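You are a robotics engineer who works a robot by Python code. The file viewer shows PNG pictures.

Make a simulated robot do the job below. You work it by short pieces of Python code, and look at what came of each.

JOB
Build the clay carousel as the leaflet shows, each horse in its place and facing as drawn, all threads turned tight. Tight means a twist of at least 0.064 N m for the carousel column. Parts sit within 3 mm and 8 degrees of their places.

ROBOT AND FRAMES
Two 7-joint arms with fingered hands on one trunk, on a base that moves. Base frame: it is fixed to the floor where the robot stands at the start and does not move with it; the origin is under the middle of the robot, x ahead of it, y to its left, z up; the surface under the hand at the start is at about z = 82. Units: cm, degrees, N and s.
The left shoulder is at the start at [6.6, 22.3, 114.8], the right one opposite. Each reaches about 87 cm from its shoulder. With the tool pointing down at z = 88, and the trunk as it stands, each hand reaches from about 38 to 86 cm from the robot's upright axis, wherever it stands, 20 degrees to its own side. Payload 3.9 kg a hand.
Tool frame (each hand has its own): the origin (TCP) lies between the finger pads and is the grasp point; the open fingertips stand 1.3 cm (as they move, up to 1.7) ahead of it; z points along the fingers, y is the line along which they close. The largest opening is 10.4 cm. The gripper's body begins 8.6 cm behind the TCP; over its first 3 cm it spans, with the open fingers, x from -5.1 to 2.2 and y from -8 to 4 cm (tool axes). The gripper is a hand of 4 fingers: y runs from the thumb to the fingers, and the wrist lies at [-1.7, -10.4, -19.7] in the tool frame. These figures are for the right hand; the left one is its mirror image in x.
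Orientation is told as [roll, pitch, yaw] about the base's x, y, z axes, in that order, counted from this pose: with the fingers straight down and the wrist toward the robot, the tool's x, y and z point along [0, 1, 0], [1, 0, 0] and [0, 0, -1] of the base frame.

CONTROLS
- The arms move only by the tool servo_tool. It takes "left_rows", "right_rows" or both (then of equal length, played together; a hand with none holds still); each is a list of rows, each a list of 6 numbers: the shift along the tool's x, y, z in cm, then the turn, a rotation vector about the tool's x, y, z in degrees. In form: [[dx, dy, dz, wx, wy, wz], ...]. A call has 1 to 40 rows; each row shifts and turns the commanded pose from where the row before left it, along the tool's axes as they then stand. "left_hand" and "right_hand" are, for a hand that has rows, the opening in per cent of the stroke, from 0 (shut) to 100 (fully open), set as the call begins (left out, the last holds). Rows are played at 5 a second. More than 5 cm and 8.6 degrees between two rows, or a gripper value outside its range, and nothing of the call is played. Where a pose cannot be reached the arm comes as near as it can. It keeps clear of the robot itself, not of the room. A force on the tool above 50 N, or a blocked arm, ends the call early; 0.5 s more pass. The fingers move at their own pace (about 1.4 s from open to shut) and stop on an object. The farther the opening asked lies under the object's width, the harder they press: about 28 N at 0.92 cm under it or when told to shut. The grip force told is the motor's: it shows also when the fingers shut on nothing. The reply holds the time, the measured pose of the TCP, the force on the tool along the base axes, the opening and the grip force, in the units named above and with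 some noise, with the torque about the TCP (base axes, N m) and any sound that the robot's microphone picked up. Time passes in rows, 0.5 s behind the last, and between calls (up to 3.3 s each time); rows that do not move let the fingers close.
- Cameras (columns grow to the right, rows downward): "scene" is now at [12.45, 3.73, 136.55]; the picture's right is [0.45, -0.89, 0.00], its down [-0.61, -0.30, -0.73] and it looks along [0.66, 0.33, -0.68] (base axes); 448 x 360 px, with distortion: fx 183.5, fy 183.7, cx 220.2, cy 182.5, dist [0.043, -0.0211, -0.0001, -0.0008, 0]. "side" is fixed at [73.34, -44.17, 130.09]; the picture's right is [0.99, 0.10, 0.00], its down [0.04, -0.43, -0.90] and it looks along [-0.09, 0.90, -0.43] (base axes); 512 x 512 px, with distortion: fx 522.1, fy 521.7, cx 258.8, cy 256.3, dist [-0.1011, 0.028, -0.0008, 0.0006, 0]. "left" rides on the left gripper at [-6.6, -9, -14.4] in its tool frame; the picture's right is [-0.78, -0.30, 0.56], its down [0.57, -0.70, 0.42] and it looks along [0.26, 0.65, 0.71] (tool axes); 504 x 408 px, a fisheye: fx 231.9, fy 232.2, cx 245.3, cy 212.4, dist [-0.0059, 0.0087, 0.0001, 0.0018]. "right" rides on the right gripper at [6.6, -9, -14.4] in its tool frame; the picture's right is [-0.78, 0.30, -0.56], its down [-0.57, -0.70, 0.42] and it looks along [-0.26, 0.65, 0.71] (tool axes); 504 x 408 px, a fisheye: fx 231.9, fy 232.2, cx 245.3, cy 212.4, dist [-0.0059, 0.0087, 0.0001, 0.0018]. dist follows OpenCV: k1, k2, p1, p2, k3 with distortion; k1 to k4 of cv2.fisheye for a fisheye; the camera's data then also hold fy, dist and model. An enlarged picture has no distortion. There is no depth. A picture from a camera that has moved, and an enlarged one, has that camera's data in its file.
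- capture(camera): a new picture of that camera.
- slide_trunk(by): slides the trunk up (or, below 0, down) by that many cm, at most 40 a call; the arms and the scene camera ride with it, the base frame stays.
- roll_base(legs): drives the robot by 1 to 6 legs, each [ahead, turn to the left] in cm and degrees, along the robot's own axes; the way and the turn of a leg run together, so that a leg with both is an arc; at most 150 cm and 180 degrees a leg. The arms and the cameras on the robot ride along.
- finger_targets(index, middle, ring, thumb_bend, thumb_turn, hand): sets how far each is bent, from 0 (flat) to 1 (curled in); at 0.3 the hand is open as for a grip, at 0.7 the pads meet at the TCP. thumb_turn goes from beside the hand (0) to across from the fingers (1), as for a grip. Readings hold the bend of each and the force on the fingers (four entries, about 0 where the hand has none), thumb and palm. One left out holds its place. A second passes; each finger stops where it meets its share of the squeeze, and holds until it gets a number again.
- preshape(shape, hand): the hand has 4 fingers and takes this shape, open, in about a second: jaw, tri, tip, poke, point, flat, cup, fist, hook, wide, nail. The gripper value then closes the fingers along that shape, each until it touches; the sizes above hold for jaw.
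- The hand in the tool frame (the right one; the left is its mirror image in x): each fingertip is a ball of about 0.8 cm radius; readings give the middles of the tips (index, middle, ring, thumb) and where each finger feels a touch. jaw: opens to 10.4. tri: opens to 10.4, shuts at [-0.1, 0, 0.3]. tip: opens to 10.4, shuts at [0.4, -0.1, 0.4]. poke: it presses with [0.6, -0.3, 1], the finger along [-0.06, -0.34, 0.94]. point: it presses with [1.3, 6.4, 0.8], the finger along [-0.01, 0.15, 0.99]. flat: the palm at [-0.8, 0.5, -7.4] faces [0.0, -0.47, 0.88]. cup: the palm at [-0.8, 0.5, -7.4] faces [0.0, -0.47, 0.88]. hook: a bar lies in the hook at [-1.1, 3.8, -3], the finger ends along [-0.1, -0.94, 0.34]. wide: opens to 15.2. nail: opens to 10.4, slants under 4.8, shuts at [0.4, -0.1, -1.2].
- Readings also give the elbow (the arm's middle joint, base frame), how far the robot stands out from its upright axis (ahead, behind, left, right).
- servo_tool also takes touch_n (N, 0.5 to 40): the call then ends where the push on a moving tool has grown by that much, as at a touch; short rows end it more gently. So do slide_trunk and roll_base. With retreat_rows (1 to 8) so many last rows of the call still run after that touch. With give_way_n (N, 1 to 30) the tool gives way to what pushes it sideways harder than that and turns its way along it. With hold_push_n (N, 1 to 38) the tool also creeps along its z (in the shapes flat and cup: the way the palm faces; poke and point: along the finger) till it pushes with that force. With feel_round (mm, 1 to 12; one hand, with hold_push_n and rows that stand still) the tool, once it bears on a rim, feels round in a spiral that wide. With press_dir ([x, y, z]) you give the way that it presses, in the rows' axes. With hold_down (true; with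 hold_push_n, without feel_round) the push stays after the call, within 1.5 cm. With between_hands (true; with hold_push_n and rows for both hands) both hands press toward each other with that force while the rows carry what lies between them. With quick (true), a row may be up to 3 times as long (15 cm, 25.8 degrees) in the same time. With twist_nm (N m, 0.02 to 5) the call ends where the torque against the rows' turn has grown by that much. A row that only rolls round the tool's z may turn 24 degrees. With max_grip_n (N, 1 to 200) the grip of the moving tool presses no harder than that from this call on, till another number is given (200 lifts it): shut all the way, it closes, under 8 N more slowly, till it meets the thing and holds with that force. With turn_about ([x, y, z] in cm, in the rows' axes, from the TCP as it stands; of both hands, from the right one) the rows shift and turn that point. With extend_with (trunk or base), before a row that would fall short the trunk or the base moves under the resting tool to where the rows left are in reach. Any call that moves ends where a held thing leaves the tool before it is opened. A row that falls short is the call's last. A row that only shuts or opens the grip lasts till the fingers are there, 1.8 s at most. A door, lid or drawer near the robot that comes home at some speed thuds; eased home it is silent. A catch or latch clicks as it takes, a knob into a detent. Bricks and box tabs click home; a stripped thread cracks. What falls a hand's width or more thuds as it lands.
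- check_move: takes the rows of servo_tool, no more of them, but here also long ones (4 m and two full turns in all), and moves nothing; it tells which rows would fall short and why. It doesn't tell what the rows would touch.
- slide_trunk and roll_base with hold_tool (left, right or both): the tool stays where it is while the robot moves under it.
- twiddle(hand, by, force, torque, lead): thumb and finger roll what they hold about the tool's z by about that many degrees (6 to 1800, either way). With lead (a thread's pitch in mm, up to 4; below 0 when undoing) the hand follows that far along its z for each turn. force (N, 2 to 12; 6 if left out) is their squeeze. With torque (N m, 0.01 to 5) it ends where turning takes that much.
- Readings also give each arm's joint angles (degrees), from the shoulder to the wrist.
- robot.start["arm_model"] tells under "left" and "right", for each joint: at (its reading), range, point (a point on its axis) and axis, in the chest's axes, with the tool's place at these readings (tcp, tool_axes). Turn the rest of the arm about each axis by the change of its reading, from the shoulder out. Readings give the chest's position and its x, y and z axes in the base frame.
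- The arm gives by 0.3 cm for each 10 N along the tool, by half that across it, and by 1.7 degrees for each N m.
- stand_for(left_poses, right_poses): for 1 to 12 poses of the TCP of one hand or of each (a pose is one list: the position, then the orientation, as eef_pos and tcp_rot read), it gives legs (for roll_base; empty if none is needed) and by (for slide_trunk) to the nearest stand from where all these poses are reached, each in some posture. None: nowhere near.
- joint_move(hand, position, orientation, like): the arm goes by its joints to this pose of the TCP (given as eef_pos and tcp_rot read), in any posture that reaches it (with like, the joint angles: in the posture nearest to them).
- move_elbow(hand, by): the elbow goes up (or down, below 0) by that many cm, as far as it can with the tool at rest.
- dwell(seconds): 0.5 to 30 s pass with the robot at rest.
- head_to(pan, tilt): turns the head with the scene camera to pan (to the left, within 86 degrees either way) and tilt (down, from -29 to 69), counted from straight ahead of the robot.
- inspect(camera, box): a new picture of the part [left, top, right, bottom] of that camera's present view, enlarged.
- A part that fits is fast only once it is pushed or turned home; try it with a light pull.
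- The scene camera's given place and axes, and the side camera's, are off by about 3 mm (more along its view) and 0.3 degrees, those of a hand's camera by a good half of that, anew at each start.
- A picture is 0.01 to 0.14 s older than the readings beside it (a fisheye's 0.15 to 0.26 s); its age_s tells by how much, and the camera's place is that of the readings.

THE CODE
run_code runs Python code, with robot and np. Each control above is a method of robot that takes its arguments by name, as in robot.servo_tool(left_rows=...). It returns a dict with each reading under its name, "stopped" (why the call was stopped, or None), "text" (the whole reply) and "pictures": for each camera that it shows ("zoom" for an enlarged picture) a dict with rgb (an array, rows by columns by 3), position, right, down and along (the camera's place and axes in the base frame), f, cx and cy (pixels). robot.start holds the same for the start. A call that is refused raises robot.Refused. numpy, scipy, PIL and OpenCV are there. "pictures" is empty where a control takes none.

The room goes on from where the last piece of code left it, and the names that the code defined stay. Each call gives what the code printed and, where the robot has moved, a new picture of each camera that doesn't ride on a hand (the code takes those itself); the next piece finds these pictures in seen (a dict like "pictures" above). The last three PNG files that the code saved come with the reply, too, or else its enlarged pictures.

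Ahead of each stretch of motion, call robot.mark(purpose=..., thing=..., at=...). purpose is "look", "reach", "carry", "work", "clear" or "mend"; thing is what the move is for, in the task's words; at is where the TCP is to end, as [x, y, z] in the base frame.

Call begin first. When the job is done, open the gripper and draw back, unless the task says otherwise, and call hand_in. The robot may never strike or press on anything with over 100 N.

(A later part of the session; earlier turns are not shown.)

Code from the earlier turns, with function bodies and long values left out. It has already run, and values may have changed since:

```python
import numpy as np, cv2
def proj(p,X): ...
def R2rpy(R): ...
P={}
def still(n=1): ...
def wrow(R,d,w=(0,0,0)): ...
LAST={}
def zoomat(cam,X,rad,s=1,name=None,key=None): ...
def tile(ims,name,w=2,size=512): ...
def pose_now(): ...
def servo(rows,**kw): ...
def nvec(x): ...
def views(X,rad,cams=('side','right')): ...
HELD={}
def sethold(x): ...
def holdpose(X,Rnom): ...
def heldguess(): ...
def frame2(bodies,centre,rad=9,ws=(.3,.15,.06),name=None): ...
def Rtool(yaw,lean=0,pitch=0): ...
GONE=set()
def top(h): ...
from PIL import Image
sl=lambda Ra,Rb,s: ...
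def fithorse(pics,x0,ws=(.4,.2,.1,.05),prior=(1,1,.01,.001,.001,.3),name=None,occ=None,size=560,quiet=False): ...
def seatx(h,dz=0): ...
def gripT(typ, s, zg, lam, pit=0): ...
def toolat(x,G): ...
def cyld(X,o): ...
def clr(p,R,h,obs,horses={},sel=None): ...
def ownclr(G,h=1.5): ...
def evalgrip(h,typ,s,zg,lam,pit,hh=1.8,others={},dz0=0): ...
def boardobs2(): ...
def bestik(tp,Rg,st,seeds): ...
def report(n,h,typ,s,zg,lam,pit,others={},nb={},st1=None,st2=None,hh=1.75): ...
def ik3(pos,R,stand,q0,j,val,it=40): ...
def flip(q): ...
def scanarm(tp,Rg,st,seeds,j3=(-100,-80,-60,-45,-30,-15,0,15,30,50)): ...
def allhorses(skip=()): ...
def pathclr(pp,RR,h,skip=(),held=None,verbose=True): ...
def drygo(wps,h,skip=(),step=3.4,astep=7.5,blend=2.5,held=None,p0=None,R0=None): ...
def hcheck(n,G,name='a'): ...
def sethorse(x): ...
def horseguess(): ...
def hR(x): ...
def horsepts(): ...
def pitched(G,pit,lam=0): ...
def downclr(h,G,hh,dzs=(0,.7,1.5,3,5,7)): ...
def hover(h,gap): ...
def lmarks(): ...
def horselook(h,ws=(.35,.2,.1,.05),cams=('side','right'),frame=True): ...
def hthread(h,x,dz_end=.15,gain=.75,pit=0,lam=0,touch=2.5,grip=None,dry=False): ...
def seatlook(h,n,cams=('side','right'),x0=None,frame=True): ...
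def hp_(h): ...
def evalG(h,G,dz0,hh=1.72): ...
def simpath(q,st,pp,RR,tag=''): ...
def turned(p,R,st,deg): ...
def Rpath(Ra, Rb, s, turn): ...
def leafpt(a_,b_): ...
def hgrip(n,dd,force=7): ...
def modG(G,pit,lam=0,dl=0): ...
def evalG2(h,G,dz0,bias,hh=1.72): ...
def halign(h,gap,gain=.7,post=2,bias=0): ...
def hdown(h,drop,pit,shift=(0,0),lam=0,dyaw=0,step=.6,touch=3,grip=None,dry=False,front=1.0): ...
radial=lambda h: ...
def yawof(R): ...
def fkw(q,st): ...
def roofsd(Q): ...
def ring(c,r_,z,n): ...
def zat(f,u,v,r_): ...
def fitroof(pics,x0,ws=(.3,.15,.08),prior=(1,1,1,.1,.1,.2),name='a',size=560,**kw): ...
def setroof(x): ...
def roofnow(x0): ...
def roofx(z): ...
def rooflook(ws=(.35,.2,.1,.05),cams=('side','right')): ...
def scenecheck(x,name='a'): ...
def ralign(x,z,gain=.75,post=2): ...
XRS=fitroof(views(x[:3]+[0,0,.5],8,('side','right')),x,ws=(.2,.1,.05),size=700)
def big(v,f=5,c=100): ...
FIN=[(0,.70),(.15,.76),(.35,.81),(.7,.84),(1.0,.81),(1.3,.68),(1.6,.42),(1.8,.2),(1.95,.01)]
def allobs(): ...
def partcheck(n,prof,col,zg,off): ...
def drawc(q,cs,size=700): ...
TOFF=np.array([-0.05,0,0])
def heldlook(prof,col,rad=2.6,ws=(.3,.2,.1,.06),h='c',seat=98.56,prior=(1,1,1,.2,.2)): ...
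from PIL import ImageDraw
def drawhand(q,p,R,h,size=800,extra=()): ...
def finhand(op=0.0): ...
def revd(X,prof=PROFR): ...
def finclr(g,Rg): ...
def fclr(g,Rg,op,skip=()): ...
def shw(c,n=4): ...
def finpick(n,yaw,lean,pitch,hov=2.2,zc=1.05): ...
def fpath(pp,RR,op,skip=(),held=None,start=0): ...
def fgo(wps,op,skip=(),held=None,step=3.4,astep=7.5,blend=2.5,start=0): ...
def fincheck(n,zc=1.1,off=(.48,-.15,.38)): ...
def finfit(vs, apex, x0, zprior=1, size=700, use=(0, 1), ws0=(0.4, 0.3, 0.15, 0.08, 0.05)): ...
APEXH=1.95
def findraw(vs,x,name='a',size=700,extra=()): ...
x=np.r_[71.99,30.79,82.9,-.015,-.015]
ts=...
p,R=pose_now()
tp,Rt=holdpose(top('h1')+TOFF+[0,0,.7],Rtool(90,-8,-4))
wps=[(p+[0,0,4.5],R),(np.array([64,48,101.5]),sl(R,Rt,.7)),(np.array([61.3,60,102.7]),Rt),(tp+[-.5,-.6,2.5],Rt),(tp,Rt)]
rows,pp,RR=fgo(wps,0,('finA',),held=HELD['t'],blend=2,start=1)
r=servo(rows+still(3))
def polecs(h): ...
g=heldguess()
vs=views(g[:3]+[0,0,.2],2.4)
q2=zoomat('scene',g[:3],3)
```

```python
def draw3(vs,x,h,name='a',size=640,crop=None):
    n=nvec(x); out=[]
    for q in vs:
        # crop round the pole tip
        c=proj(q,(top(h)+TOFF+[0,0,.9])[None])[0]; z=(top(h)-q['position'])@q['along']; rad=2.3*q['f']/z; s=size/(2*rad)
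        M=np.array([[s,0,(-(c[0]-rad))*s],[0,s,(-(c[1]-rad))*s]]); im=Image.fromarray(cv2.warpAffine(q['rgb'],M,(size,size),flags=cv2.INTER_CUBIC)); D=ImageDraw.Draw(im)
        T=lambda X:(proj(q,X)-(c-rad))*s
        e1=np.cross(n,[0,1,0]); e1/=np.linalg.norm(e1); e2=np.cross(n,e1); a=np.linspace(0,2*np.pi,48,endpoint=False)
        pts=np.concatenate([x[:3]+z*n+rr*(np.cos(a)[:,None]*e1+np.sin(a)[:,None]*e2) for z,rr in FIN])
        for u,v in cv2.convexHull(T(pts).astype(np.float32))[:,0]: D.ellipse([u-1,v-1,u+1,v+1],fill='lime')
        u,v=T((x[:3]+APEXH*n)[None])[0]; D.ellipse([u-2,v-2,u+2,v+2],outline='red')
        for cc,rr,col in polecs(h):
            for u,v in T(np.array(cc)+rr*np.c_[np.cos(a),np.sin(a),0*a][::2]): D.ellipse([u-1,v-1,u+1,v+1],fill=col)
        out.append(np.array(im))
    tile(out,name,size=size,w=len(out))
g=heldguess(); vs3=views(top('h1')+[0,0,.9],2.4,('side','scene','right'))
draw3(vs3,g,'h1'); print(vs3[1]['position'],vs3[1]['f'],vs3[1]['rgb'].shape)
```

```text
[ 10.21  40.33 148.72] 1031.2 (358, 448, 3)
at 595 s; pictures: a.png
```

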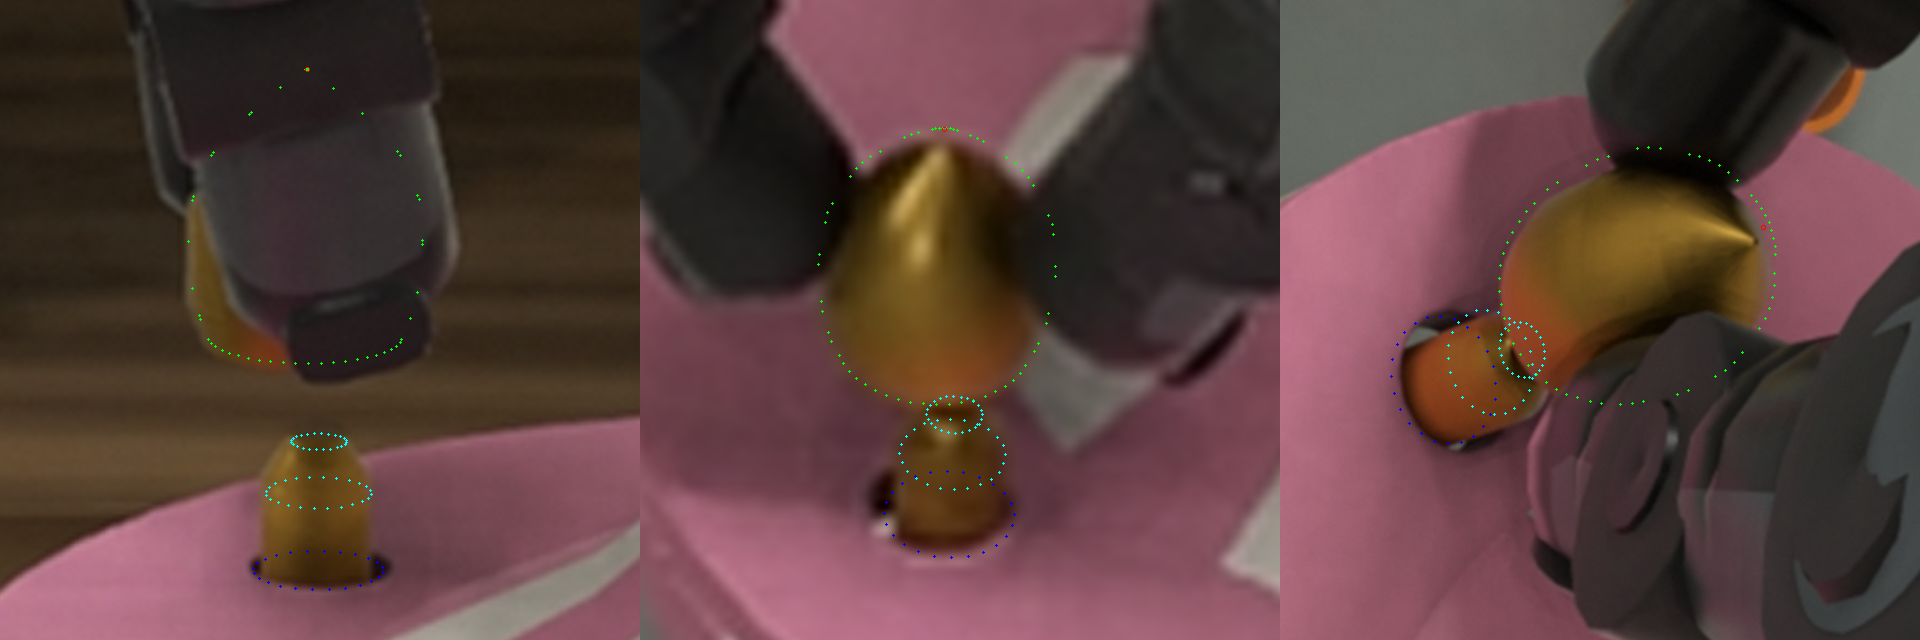

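```python
HELD['t']=HELD['t']+np.array([0,0,.05])
p,R=pose_now(); g=heldguess(); d=top('h1')+TOFF+[0,0,.15]-g[:3]; print(d)
r=servo([wrow(R,d*[.7,.7,.6]),wrow(R,d*[0,0,.4])]+still(2))
def finlook(h):
    frame2(lmarks()[:-1],P['c']+[0,0,7],11)
    g=heldguess(); vs3=views(top(h)+[0,0,.9],2.4,('side','scene','right')); draw3(vs3,g,h)
    print('   foot - tip',(g[:3]-top(h)-TOFF).round(2),'tilt',np.degrees(g[3:5]).round(1),'over roof %.2f'%(g[2]-95.68)); r=LAST['r']; print('  ',r['right_fingertips'],r.get('right_touch')); return g,vs3
g,vs3=finlook('h1')
```

```text
[ 0.12 -0.15 -0.54]
stop: None | t 595.8 | pos [63.89 66.39 98.43] rot [-7.4 -2.5 90.8] | F [-0.3  0.   0.3] M [-0.02  0.01  0.01] | w 1.17 gf 4.5
   q [ 34.2  47.9 -25.   91.5  60.9 -62.7 -16.5] elb [ 46.81  24.07 111.74] chest z 126.31 ff [4.7, 0.0, 0.0, 0.0, 4.9, 0.1]
   >> right joints allow a turn about the tool's z of: [170.0, -80.0]
   >> stops so far: 1
   now [63.91 66.44 98.4 ] [-7.37 -2.53 90.73]
   frame2 [-0.07  0.03 -0.   -0.14  0.24  0.11] n [34, 45, 59, 189] med 0.014
   foot - tip [0.14 0.   0.19] tilt [ 0.1 -0. ] over roof 1.15
   [[0.78, 1.16, 0.47], [-1.1, -0.19, -5.5], [-3.02, -0.52, -6.27], [-0.02, -1.5, 0.24]] [[0.5, 0.76, 0.35], None, None, [0.18, -0.86, 0.26]]
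at 596 s; pictures: scene, side, a.png
```

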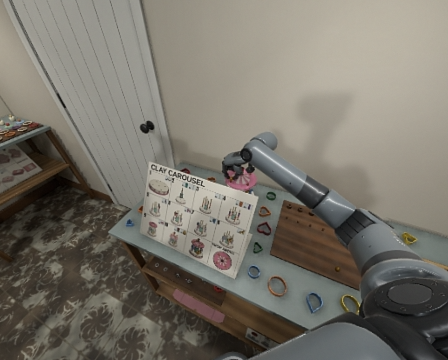

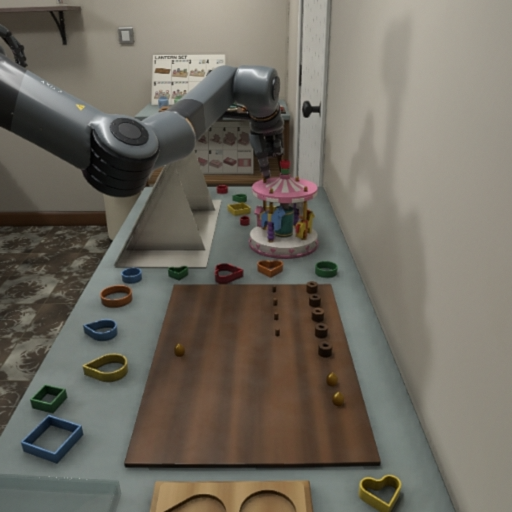

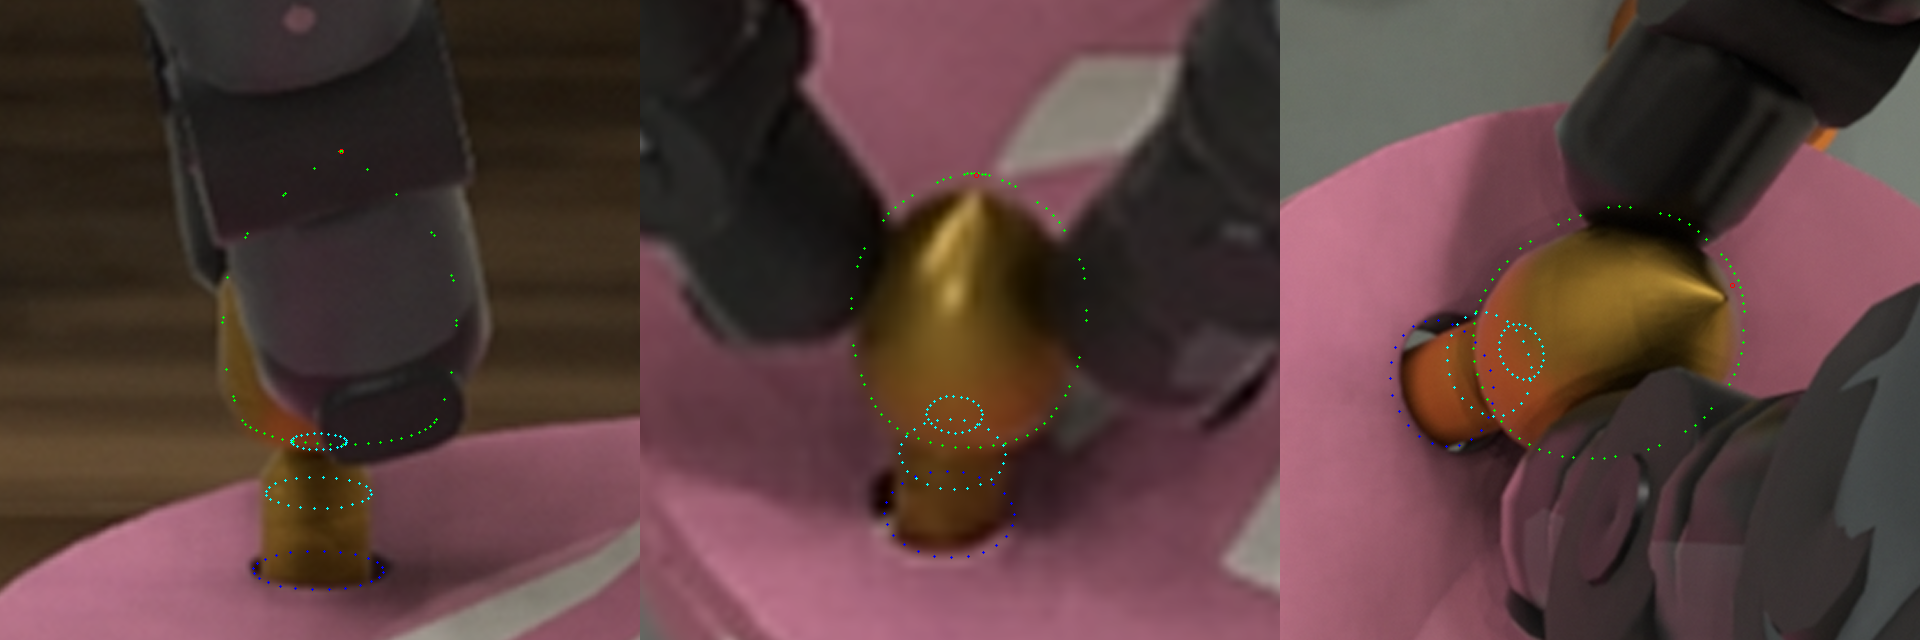

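```python
p,R=pose_now()
r=servo([wrow(R,[-.07,.02,-.1]),wrow(R,[0,0,-.15]),wrow(R,[0,0,-.15])]+still(2),touch_n=4)
g,vs3=finlook('h1')
```

```text
stop: None | t 597.0 | pos [63.69 66.52 97.76] rot [-7.3 -2.4 90.6] | F [-0.1 -0.3  0.3] M [-0.02  0.02 -0.03] | w 1.17 gf 5.7
   q [ 33.9  47.6 -25.3  91.2  60.5 -62.2 -16.6] elb [ 47.1   24.2  111.73] chest z 126.31 ff [4.8, 0.1, 0.0, 0.0, 5.0, 0.0]
   >> right joints allow a turn about the tool's z of: [170.0, -80.0]
   >> stops so far: 1
   now [63.75 66.49 97.73] [-7.35 -2.48 90.61]
   frame2 [ 0.04 -0.01 -0.02 -0.04  0.19  0.07] n [33, 46, 60, 190] med 0.015
   foot - tip [ 0.01  0.07 -0.4 ] tilt [ 0.1 -0. ] over roof 0.55
   [[0.78, 1.16, 0.47], [-1.1, -0.19, -5.5], [-3.02, -0.52, -6.27], [-0.02, -1.5, 0.24]] [[0.53, 0.68, 0.37], None, None, [0.17, -0.92, 0.29]]
at 597 s; pictures: scene, side, a.png
```

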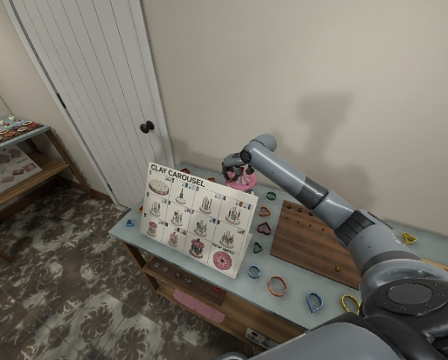

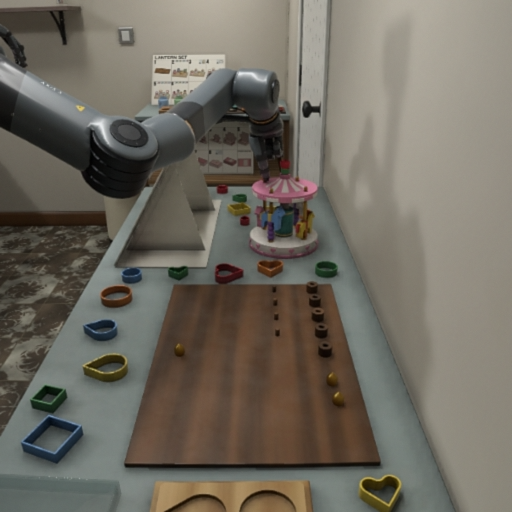

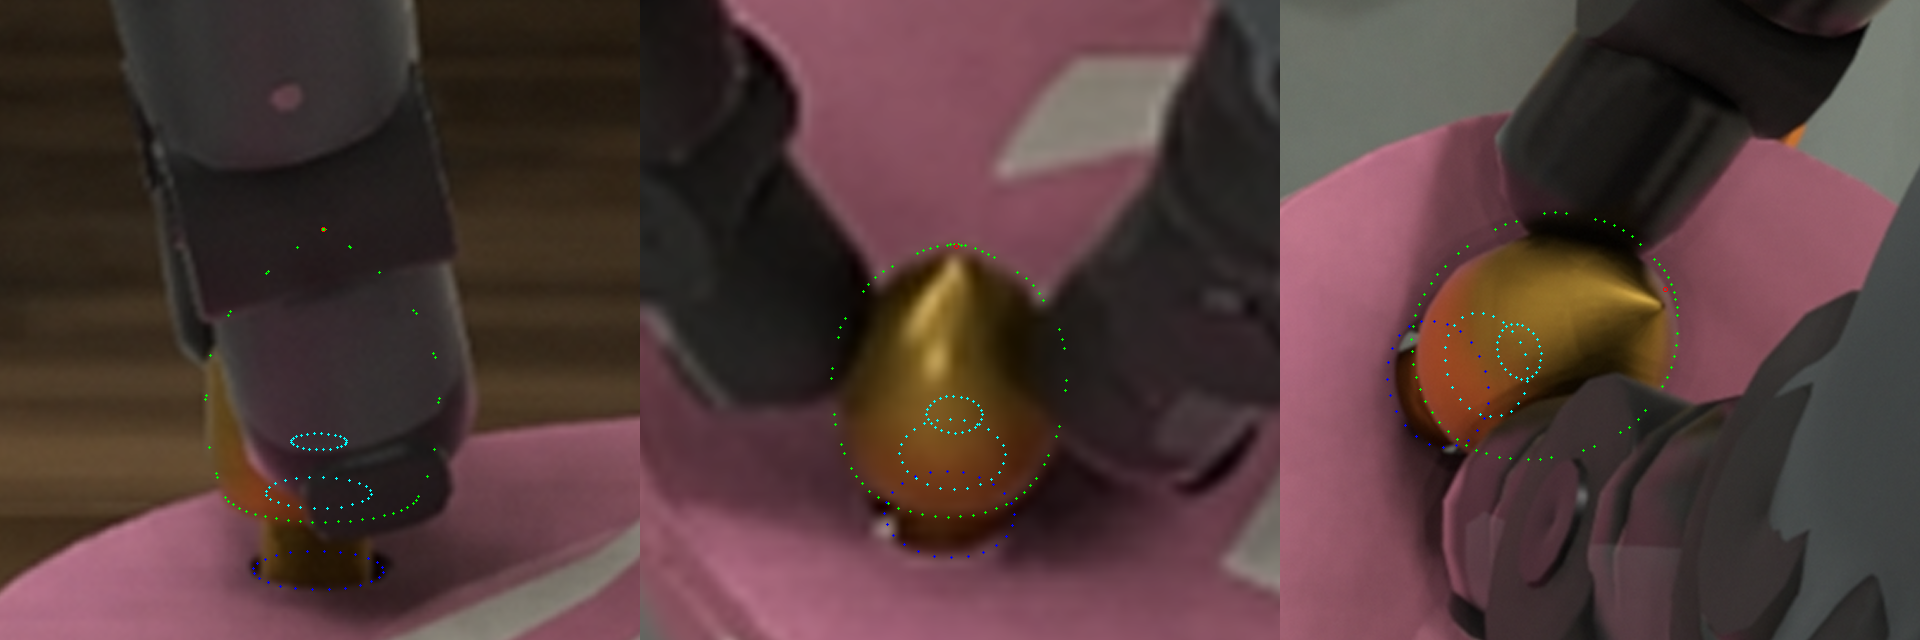

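```python
p,R=pose_now()
robot.mark(purpose='work',thing='gold finial',at=list(map(float,p+[0,0,-.45])))
r=servo([wrow(R,[0,0,-.12])]*8,touch_n=6)
g,vs3=finlook('h1')
```

```text
stop: None | t 599.1 | pos [63.62 66.25 96.9 ] rot [-7.4 -2.7 90.7] | F [1.1 0.8 1.3] M [ 0.01 -0.03  0.03] | w 1.18 gf 4.7
   q [ 33.2  47.3 -25.6  91.1  60.1 -61.4 -16.8] elb [ 46.82  23.76 111.39] chest z 126.32 ff [5.0, 0.0, 0.0, 0.0, 5.0, 0.1]
   >> right joints allow a turn about the tool's z of: [170.0, -80.0]
   >> stops so far: 1
   now [63.67 66.28 96.96] [-7.4  -2.66 90.66]
   frame2 [ 0.14 -0.01  0.12 -0.14  0.08  0.2 ] n [39, 42, 61, 190] med 0.015
   foot - tip [ 0.01 -0.04 -1.17] tilt [ 0.1 -0.1] over roof -0.21
   [[0.78, 1.16, 0.47], [-1.1, -0.19, -5.5], [-3.02, -0.52, -6.27], [-0.02, -1.5, 0.24]] [[0.52, 0.65, 0.45], None, None, [0.19, -0.82, 0.32]]
at 599 s; pictures: scene, side, a.png
```

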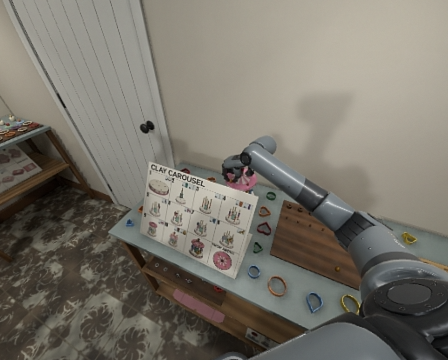

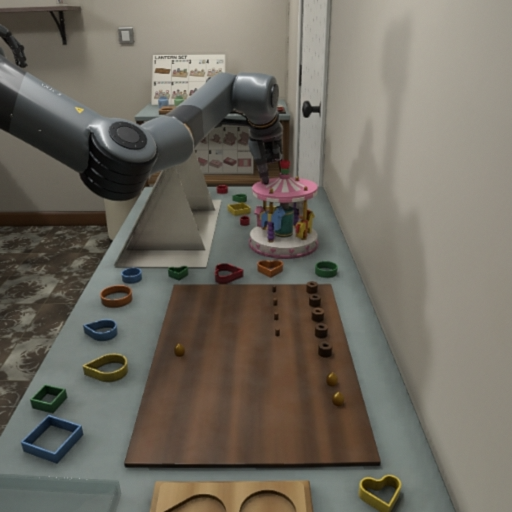

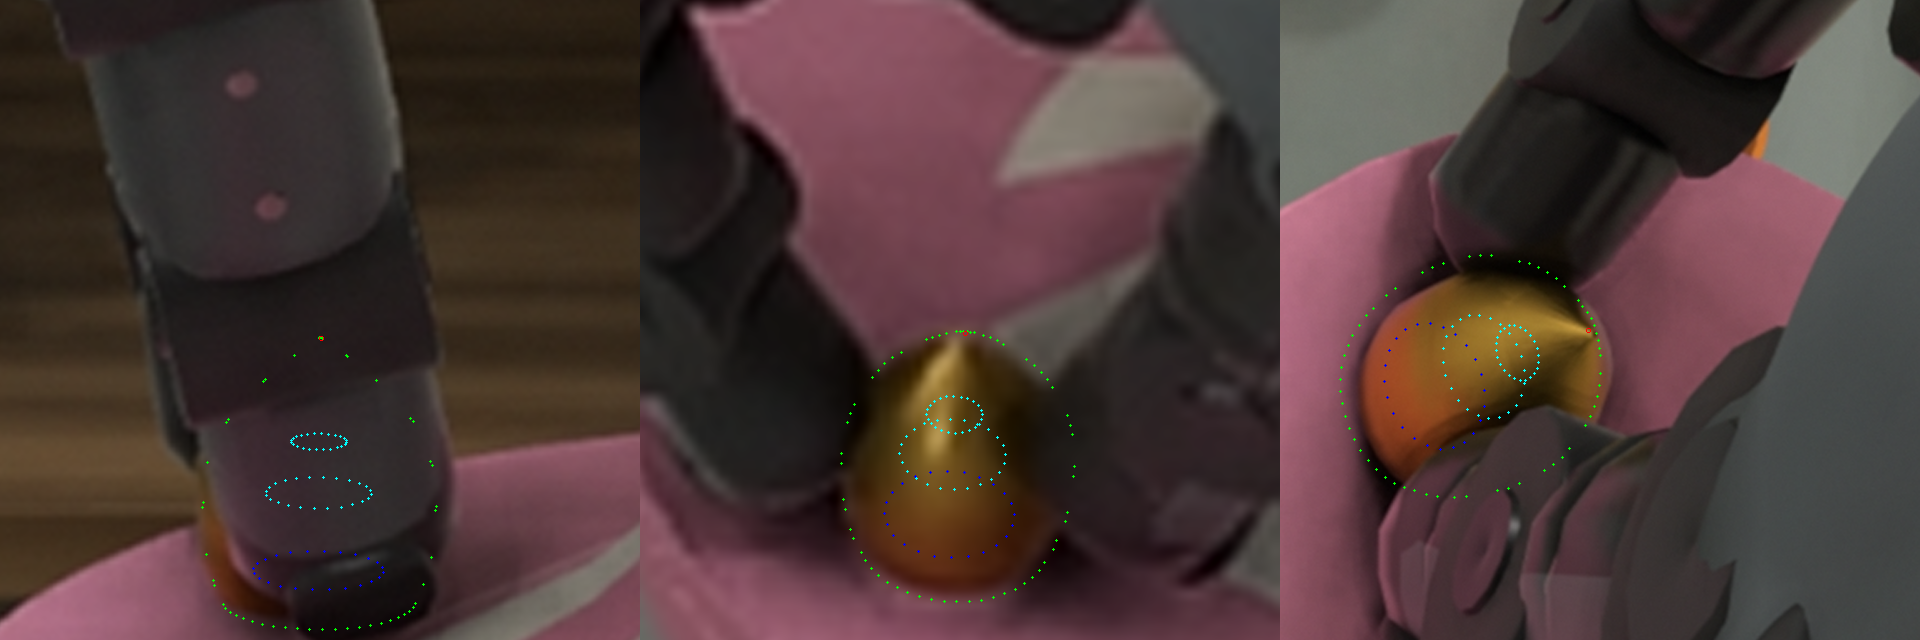

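```python
print(LAST['r']['text'][-900:])
vs=views(P['c']+[0,0,10],8,('side','right')); x=fitroof(vs,XRS,ws=(.3,.15,.08,.05),size=800); print(XRS, x, np.degrees(x[3:5]-XRS[3:5]))
q=zoomat('side',P['c']+[0,0,8],9); q2=zoomat('scene',P['c']+[0,0,10],8); tile([q['rgb'],q2['rgb']],'b',size=900,w=2)
```

```text
.62, 66.25, 96.9]
right_tcp_rot: [-7.4, -2.7, 90.7]
right_contact_force: [1.1, 0.8, 1.3]
right_moment: [0.01, -0.03, 0.03]
right_grip_width: 1.18
right_grip_force: 4.7
right_shape: tip
right_bend: [0.67, 0.99, 1.0, 0.65, 1.0]
right_finger forces: [5.0, 0.0, 0.0, 0.0, 5.0, 0.1]
right_fingertips: [[0.78, 1.16, 0.47], [-1.1, -0.19, -5.5], [-3.02, -0.52, -6.27], [-0.02, -1.5, 0.24]]
right_touch: [[0.52, 0.65, 0.45], -, -, [0.19, -0.82, 0.32]]
right_joint angles: [33.2, 47.3, -25.6, 91.1, 60.1, -61.4, -16.8]
right_elbow: [46.82, 23.76, 111.39]
right joints allow a turn about the tool's z of: [170.0, -80.0]
trunk travel left (down, up): [-71.5, 22.5]
robot x, y, heading: [-0.11, 32.69, 48.6]
stands out: [72.0, 24.4, 54.5, 48.9]
chest position: [0.07, 32.68, 126.32]
chest axes: [[0.6606, 0.7508, 0.0], [-0.7508, 0.6606, -0.0001], [-0.0001, 0.0, 1.0]]
head pan, tilt: [-18.0, 42.1]
stops so far: 1
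   fit [68.04 63.87 95.71] tilt [-1.8  0.6] head 60.2 n [334, 275] med 0.015
[68.05 63.89 95.68 -0.    0.    1.05] [68.04 63.87 95.71 -0.03  0.01  1.05] [-1.8   0.52]
at 599 s; pictures: a.png, b.png
```

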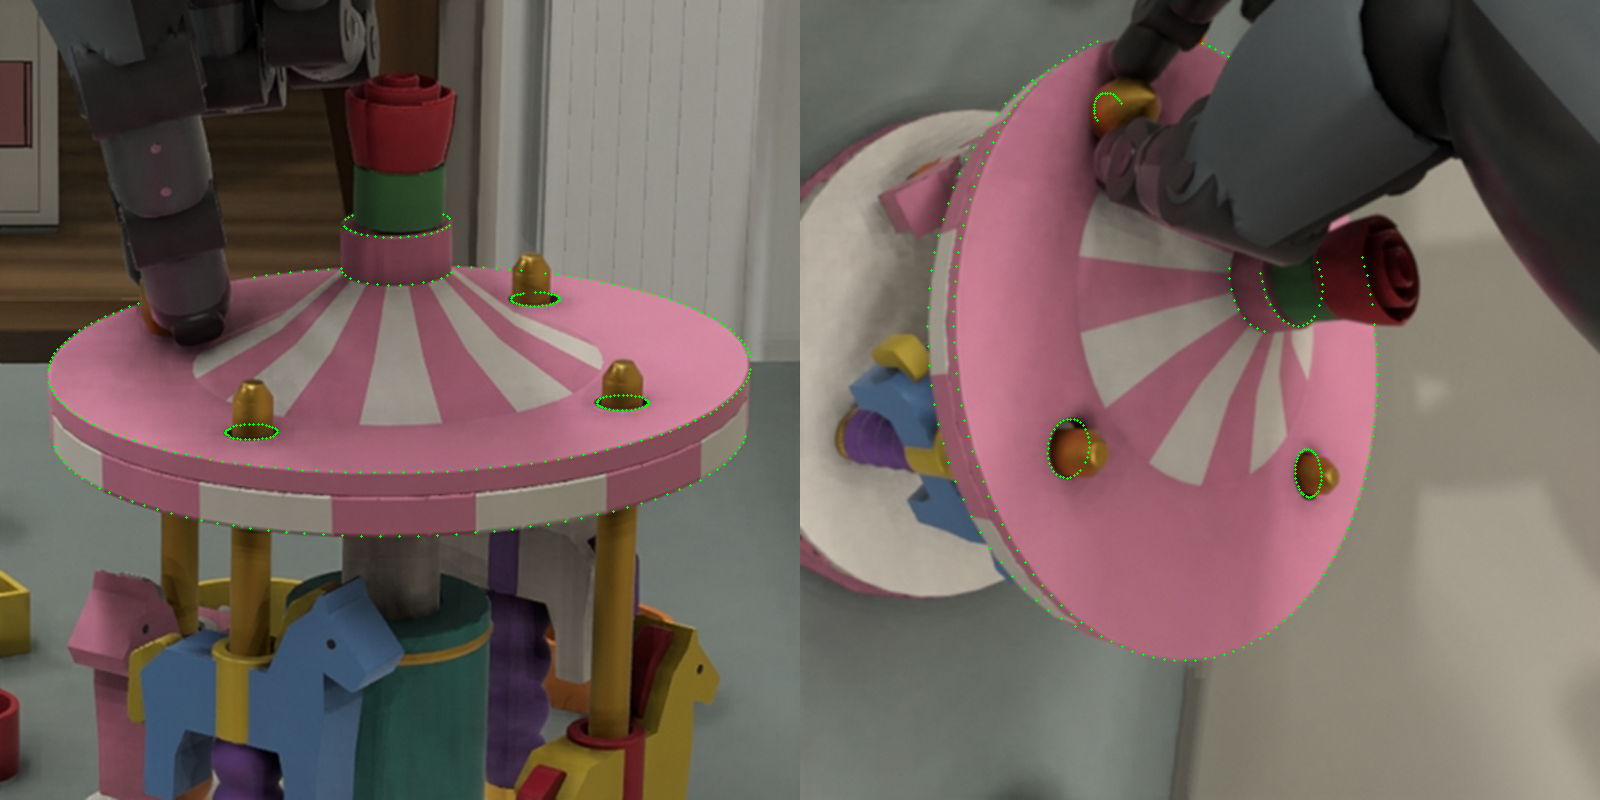

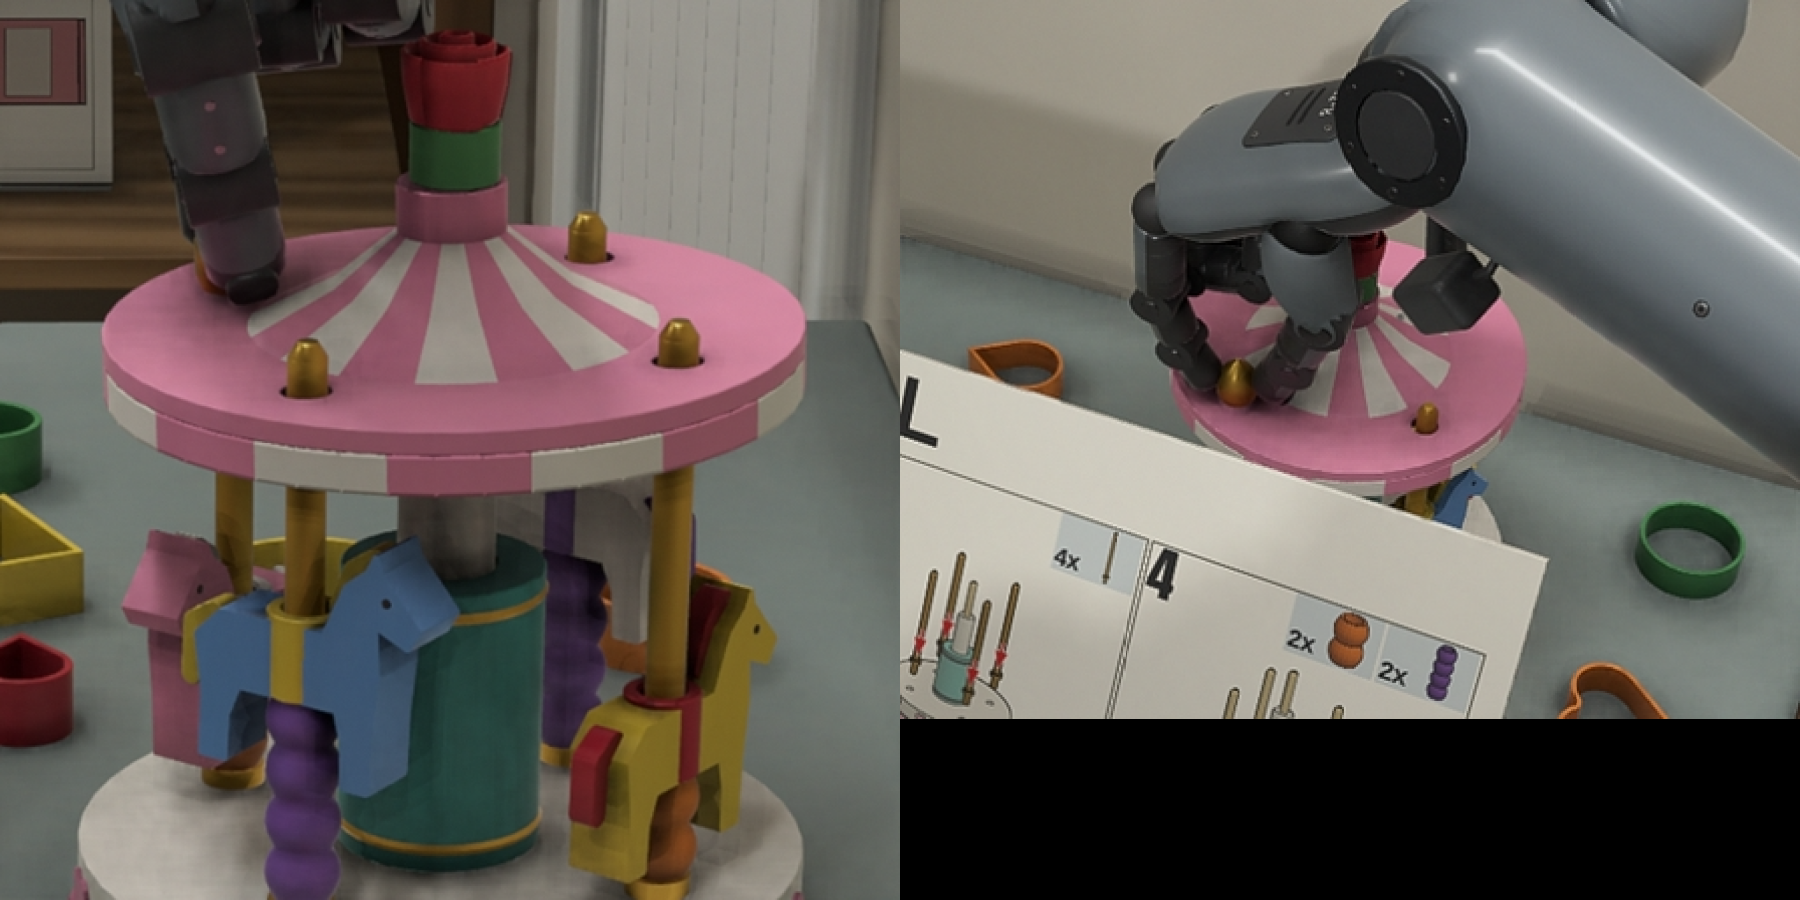

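```python
r1=robot.inspect(camera='scene',box=[160,222,240,286])['pictures']['zoom']
r2=robot.inspect(camera='scene',box=[175,228,215,260])['pictures']['zoom']
tile([r1['rgb'],r2['rgb']],'a',size=900,w=2)
import glob,os; print(sorted([f for f in glob.glob('*.png')],key=os.path.getmtime))
```

```text
['c.png', 'rose.png', 'finA.png', 'finB.png', 'finC.png', 'finD.png', 'b.png', 'a.png']
at 599 s; pictures: a.png
```

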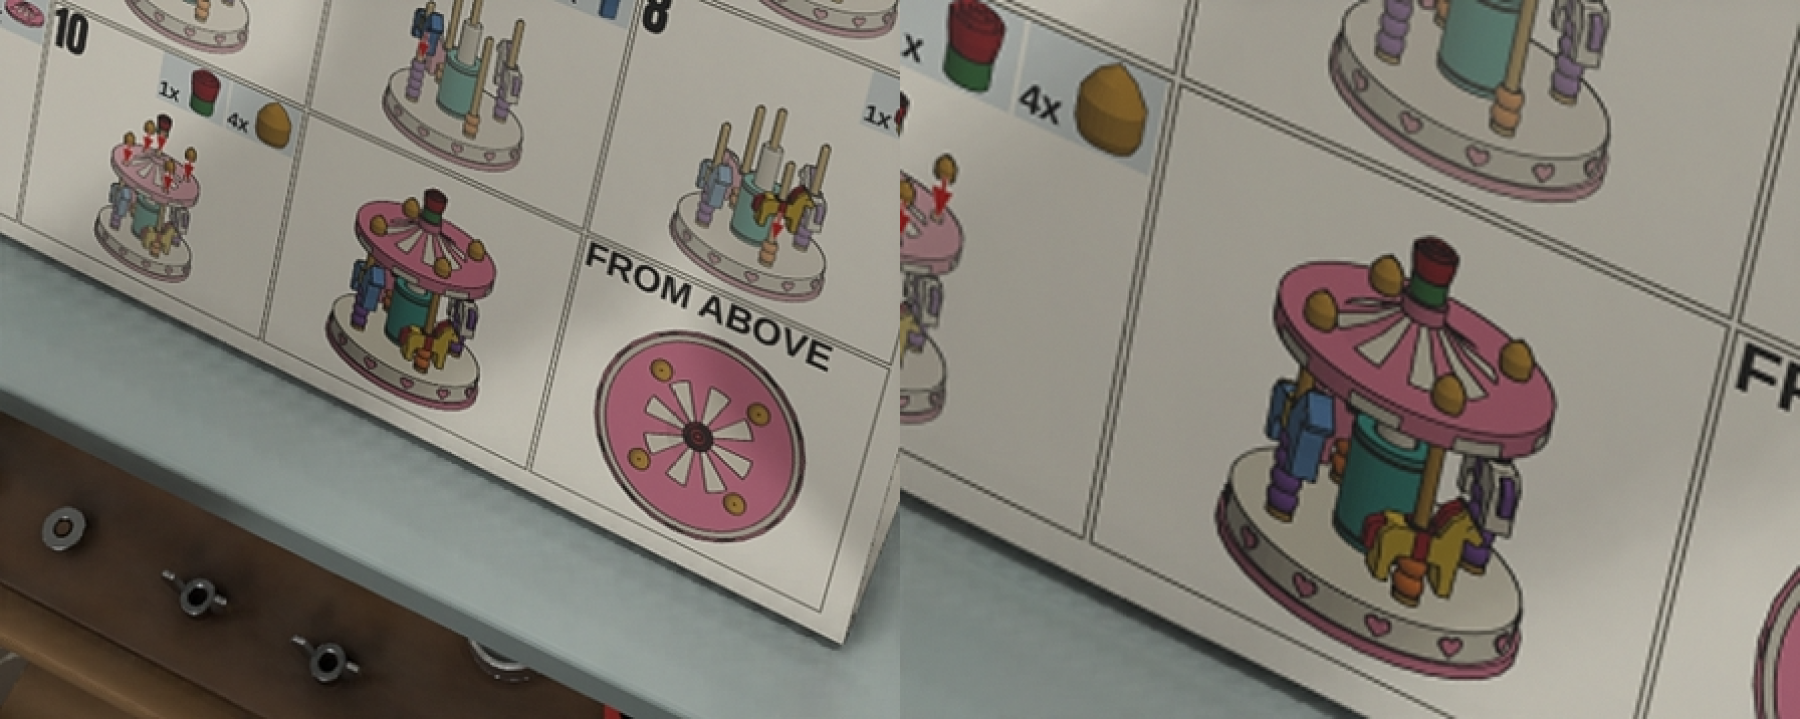

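```python
p,R=pose_now()
robot.mark(purpose='work',thing='gold finial',at=list(map(float,p+[0,0,.35])))
r=servo([wrow(R,[.02,.03,.1]),wrow(R,[.02,.02,.1]),wrow(R,[0,0,.1]),wrow(R,[0,0,.1])]+still(4),touch_n=4); print(r.get('right_mean force'))
g,vs3=finlook('h1')
vs=views(P['c']+[0,0,10],8,('side','right')); x=fitroof(vs,XRS,ws=(.3,.15,.08,.05),size=800,name='b'); print(np.degrees(x[3:5]-XRS[3:5]))
```

```text
stop: None | t 600.9 | pos [63.66 66.53 97.32] rot [-7.4 -2.5 90.7] | F [-0.4  0.  -0.1] M [ 0.01 -0.04  0.03] | w 1.17 gf 5.0
   q [ 33.4  47.4 -25.5  91.2  60.2 -61.7 -16.6] elb [ 47.03  24.28 111.59] chest z 126.31 ff [4.8, 0.1, 0.0, 0.0, 4.9, 0.1]
   >> right joints allow a turn about the tool's z of: [170.0, -80.0]
   >> stops so far: 1
   now [63.75 66.49 97.3 ] [-7.42 -2.53 90.64]
[0.21, 0.11, -0.16]
   frame2 [-0.    0.    0.01 -0.05  0.02  0.21] n [33, 47, 59, 192] med 0.013
   foot - tip [-0.02  0.04 -0.89] tilt [0.2 0. ] over roof 0.07
   [[0.78, 1.16, 0.47], [-1.1, -0.19, -5.5], [-3.02, -0.52, -6.27], [0.0, -1.42, 0.32]] [[0.51, 0.71, 0.41], None, None, [0.26, -0.94, 0.33]]
   fit [68.06 63.87 95.69] tilt [0.1 0.1] head 60.3 n [342, 278] med 0.016
[0.08 0.  ]
at 601 s; pictures: scene, side, a.png, b.png
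```

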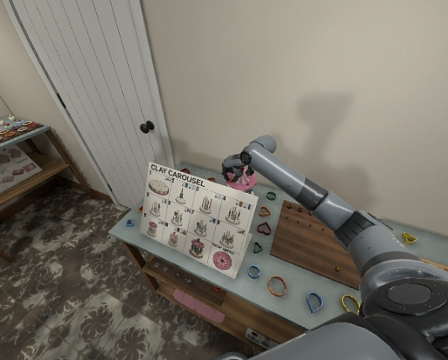

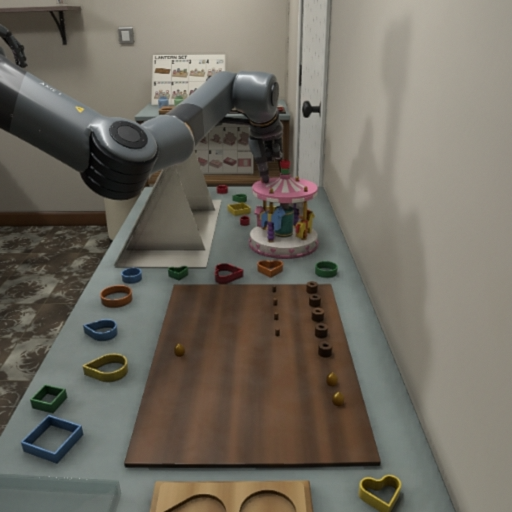

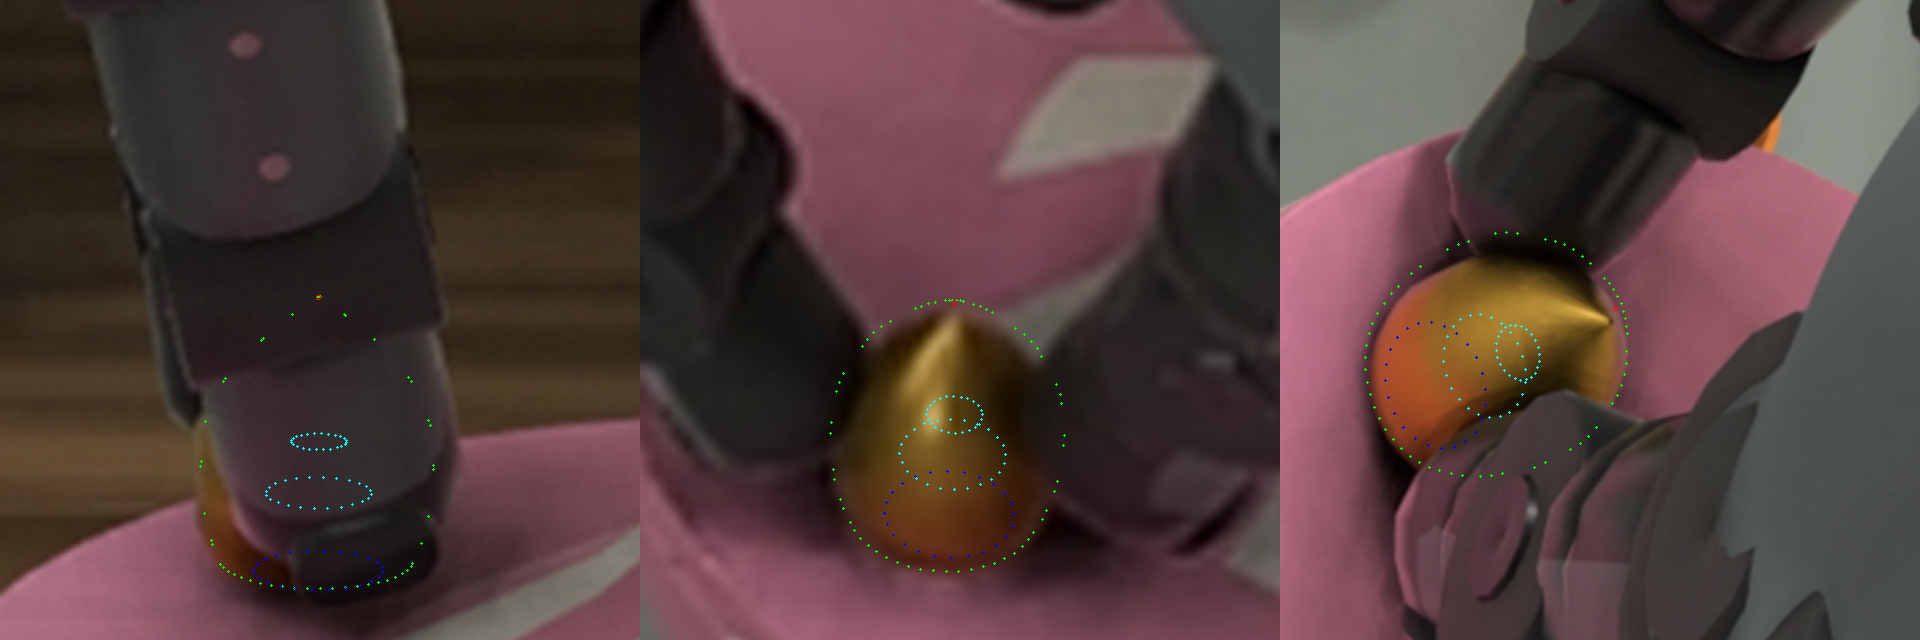

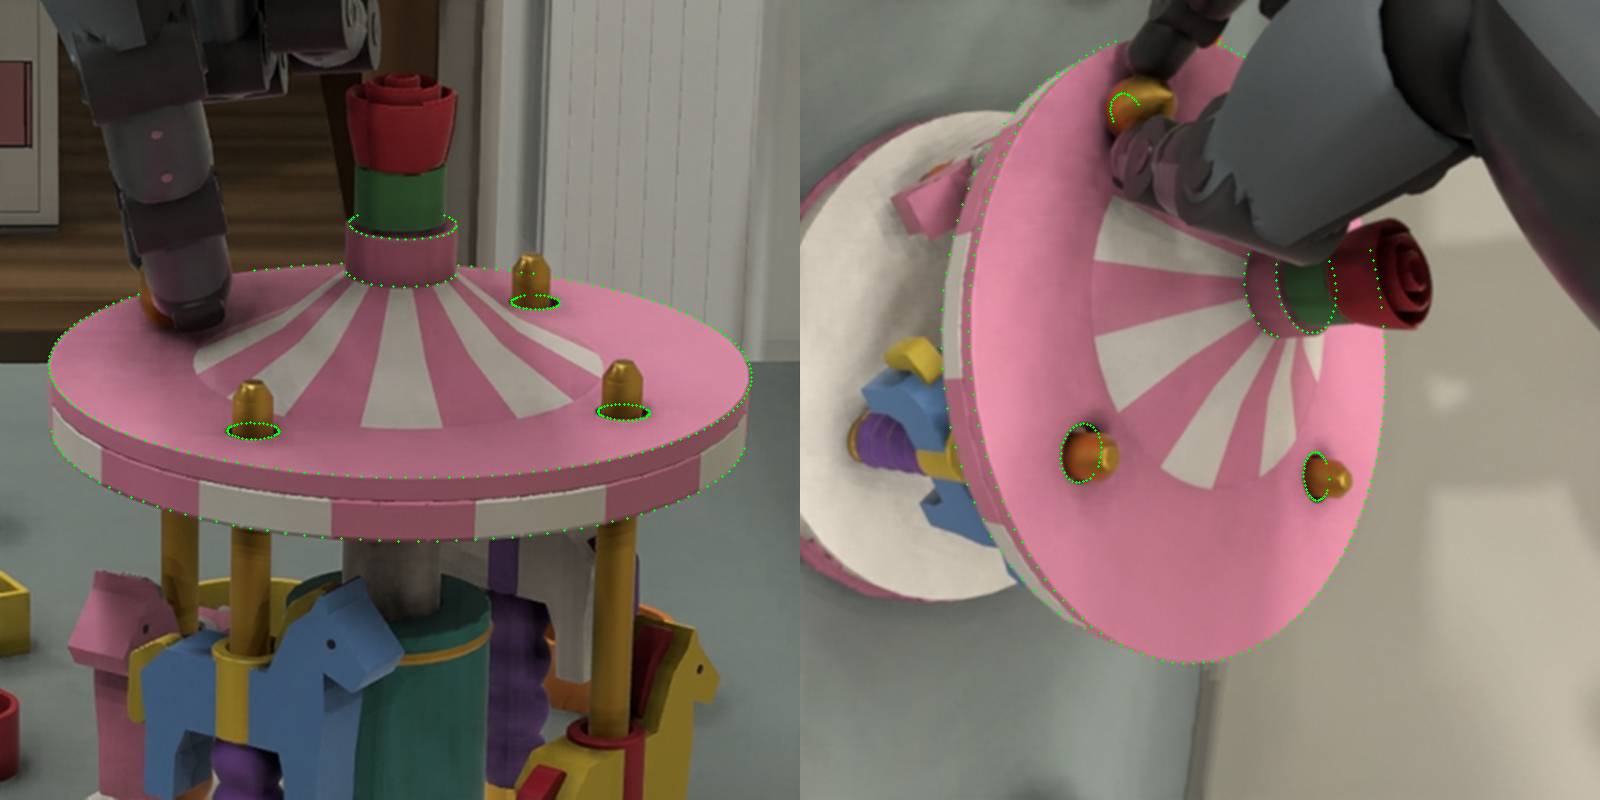

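```python
p,R=pose_now()
robot.mark(purpose='work',thing='gold finial',at=list(map(float,p+[0,0,-.4])))
r=servo([wrow(R,[.02,.03,-.1]),wrow(R,[.02,.03,-.1]),wrow(R,[.02,.03,-.1])]+[wrow(R,[0,0,-.1])]*6+still(3),touch_n=5.5); print(r.get('right_mean force'))
g,vs3=finlook('h1')
vs=views(P['c']+[0,0,10],8,('side','right')); x=fitroof(vs,XRS,ws=(.3,.15,.08,.05),size=800,name='b'); print(np.degrees(x[3:5]-XRS[3:5]))
```

```text
stop: stopped in row 10 (right hand): the force on the tool changed by as much as was asked; the commanded pose now lies on the row's line, as far along as the tool got | t 603.4 | pos [63.77 66.54 96.95] rot [-7.4 -2.6 90.7] | F [-0.8 -0.7  1.6] M [ 0.    0.02 -0.02] | w 1.18 gf 5.2
   q [ 33.7  47.  -25.7  90.2  60.2 -61.4 -17.2] elb [ 47.16  24.14 111.58] chest z 126.15 ff [5.1, 0.0, 0.0, 0.0, 5.4, 0.0]
   >> right joints allow a turn about the tool's z of: [170.0, -70.0]
   >> heard: pop
   >> stops so far: 1
   >> stopped in row 10 (right hand): the force on the tool changed by as much as was asked; the commanded pose now lies on the row's line, as far along as the tool got
   now [63.81 66.58 97.03] [-7.39 -2.64 90.75]
None
   frame2 [-0.02  0.13  0.16 -0.25  0.02  0.26] n [38, 41, 62, 192] med 0.014
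   foot - tip [ 0.13  0.14 -1.25] tilt [ 0.2 -0. ] over roof -0.29
   [[0.78, 1.16, 0.47], [-1.1, -0.19, -5.5], [-3.02, -0.52, -6.27], [0.0, -1.42, 0.32]] [[0.5, 0.68, 0.47], None, None, [0.25, -0.9, 0.29]]
   fit [68.07 63.85 95.73] tilt [-2.4  1. ] head 60.2 n [326, 275] med 0.016
[-2.38  0.93]
at 603 s; pictures: scene, side, a.png, b.png
```

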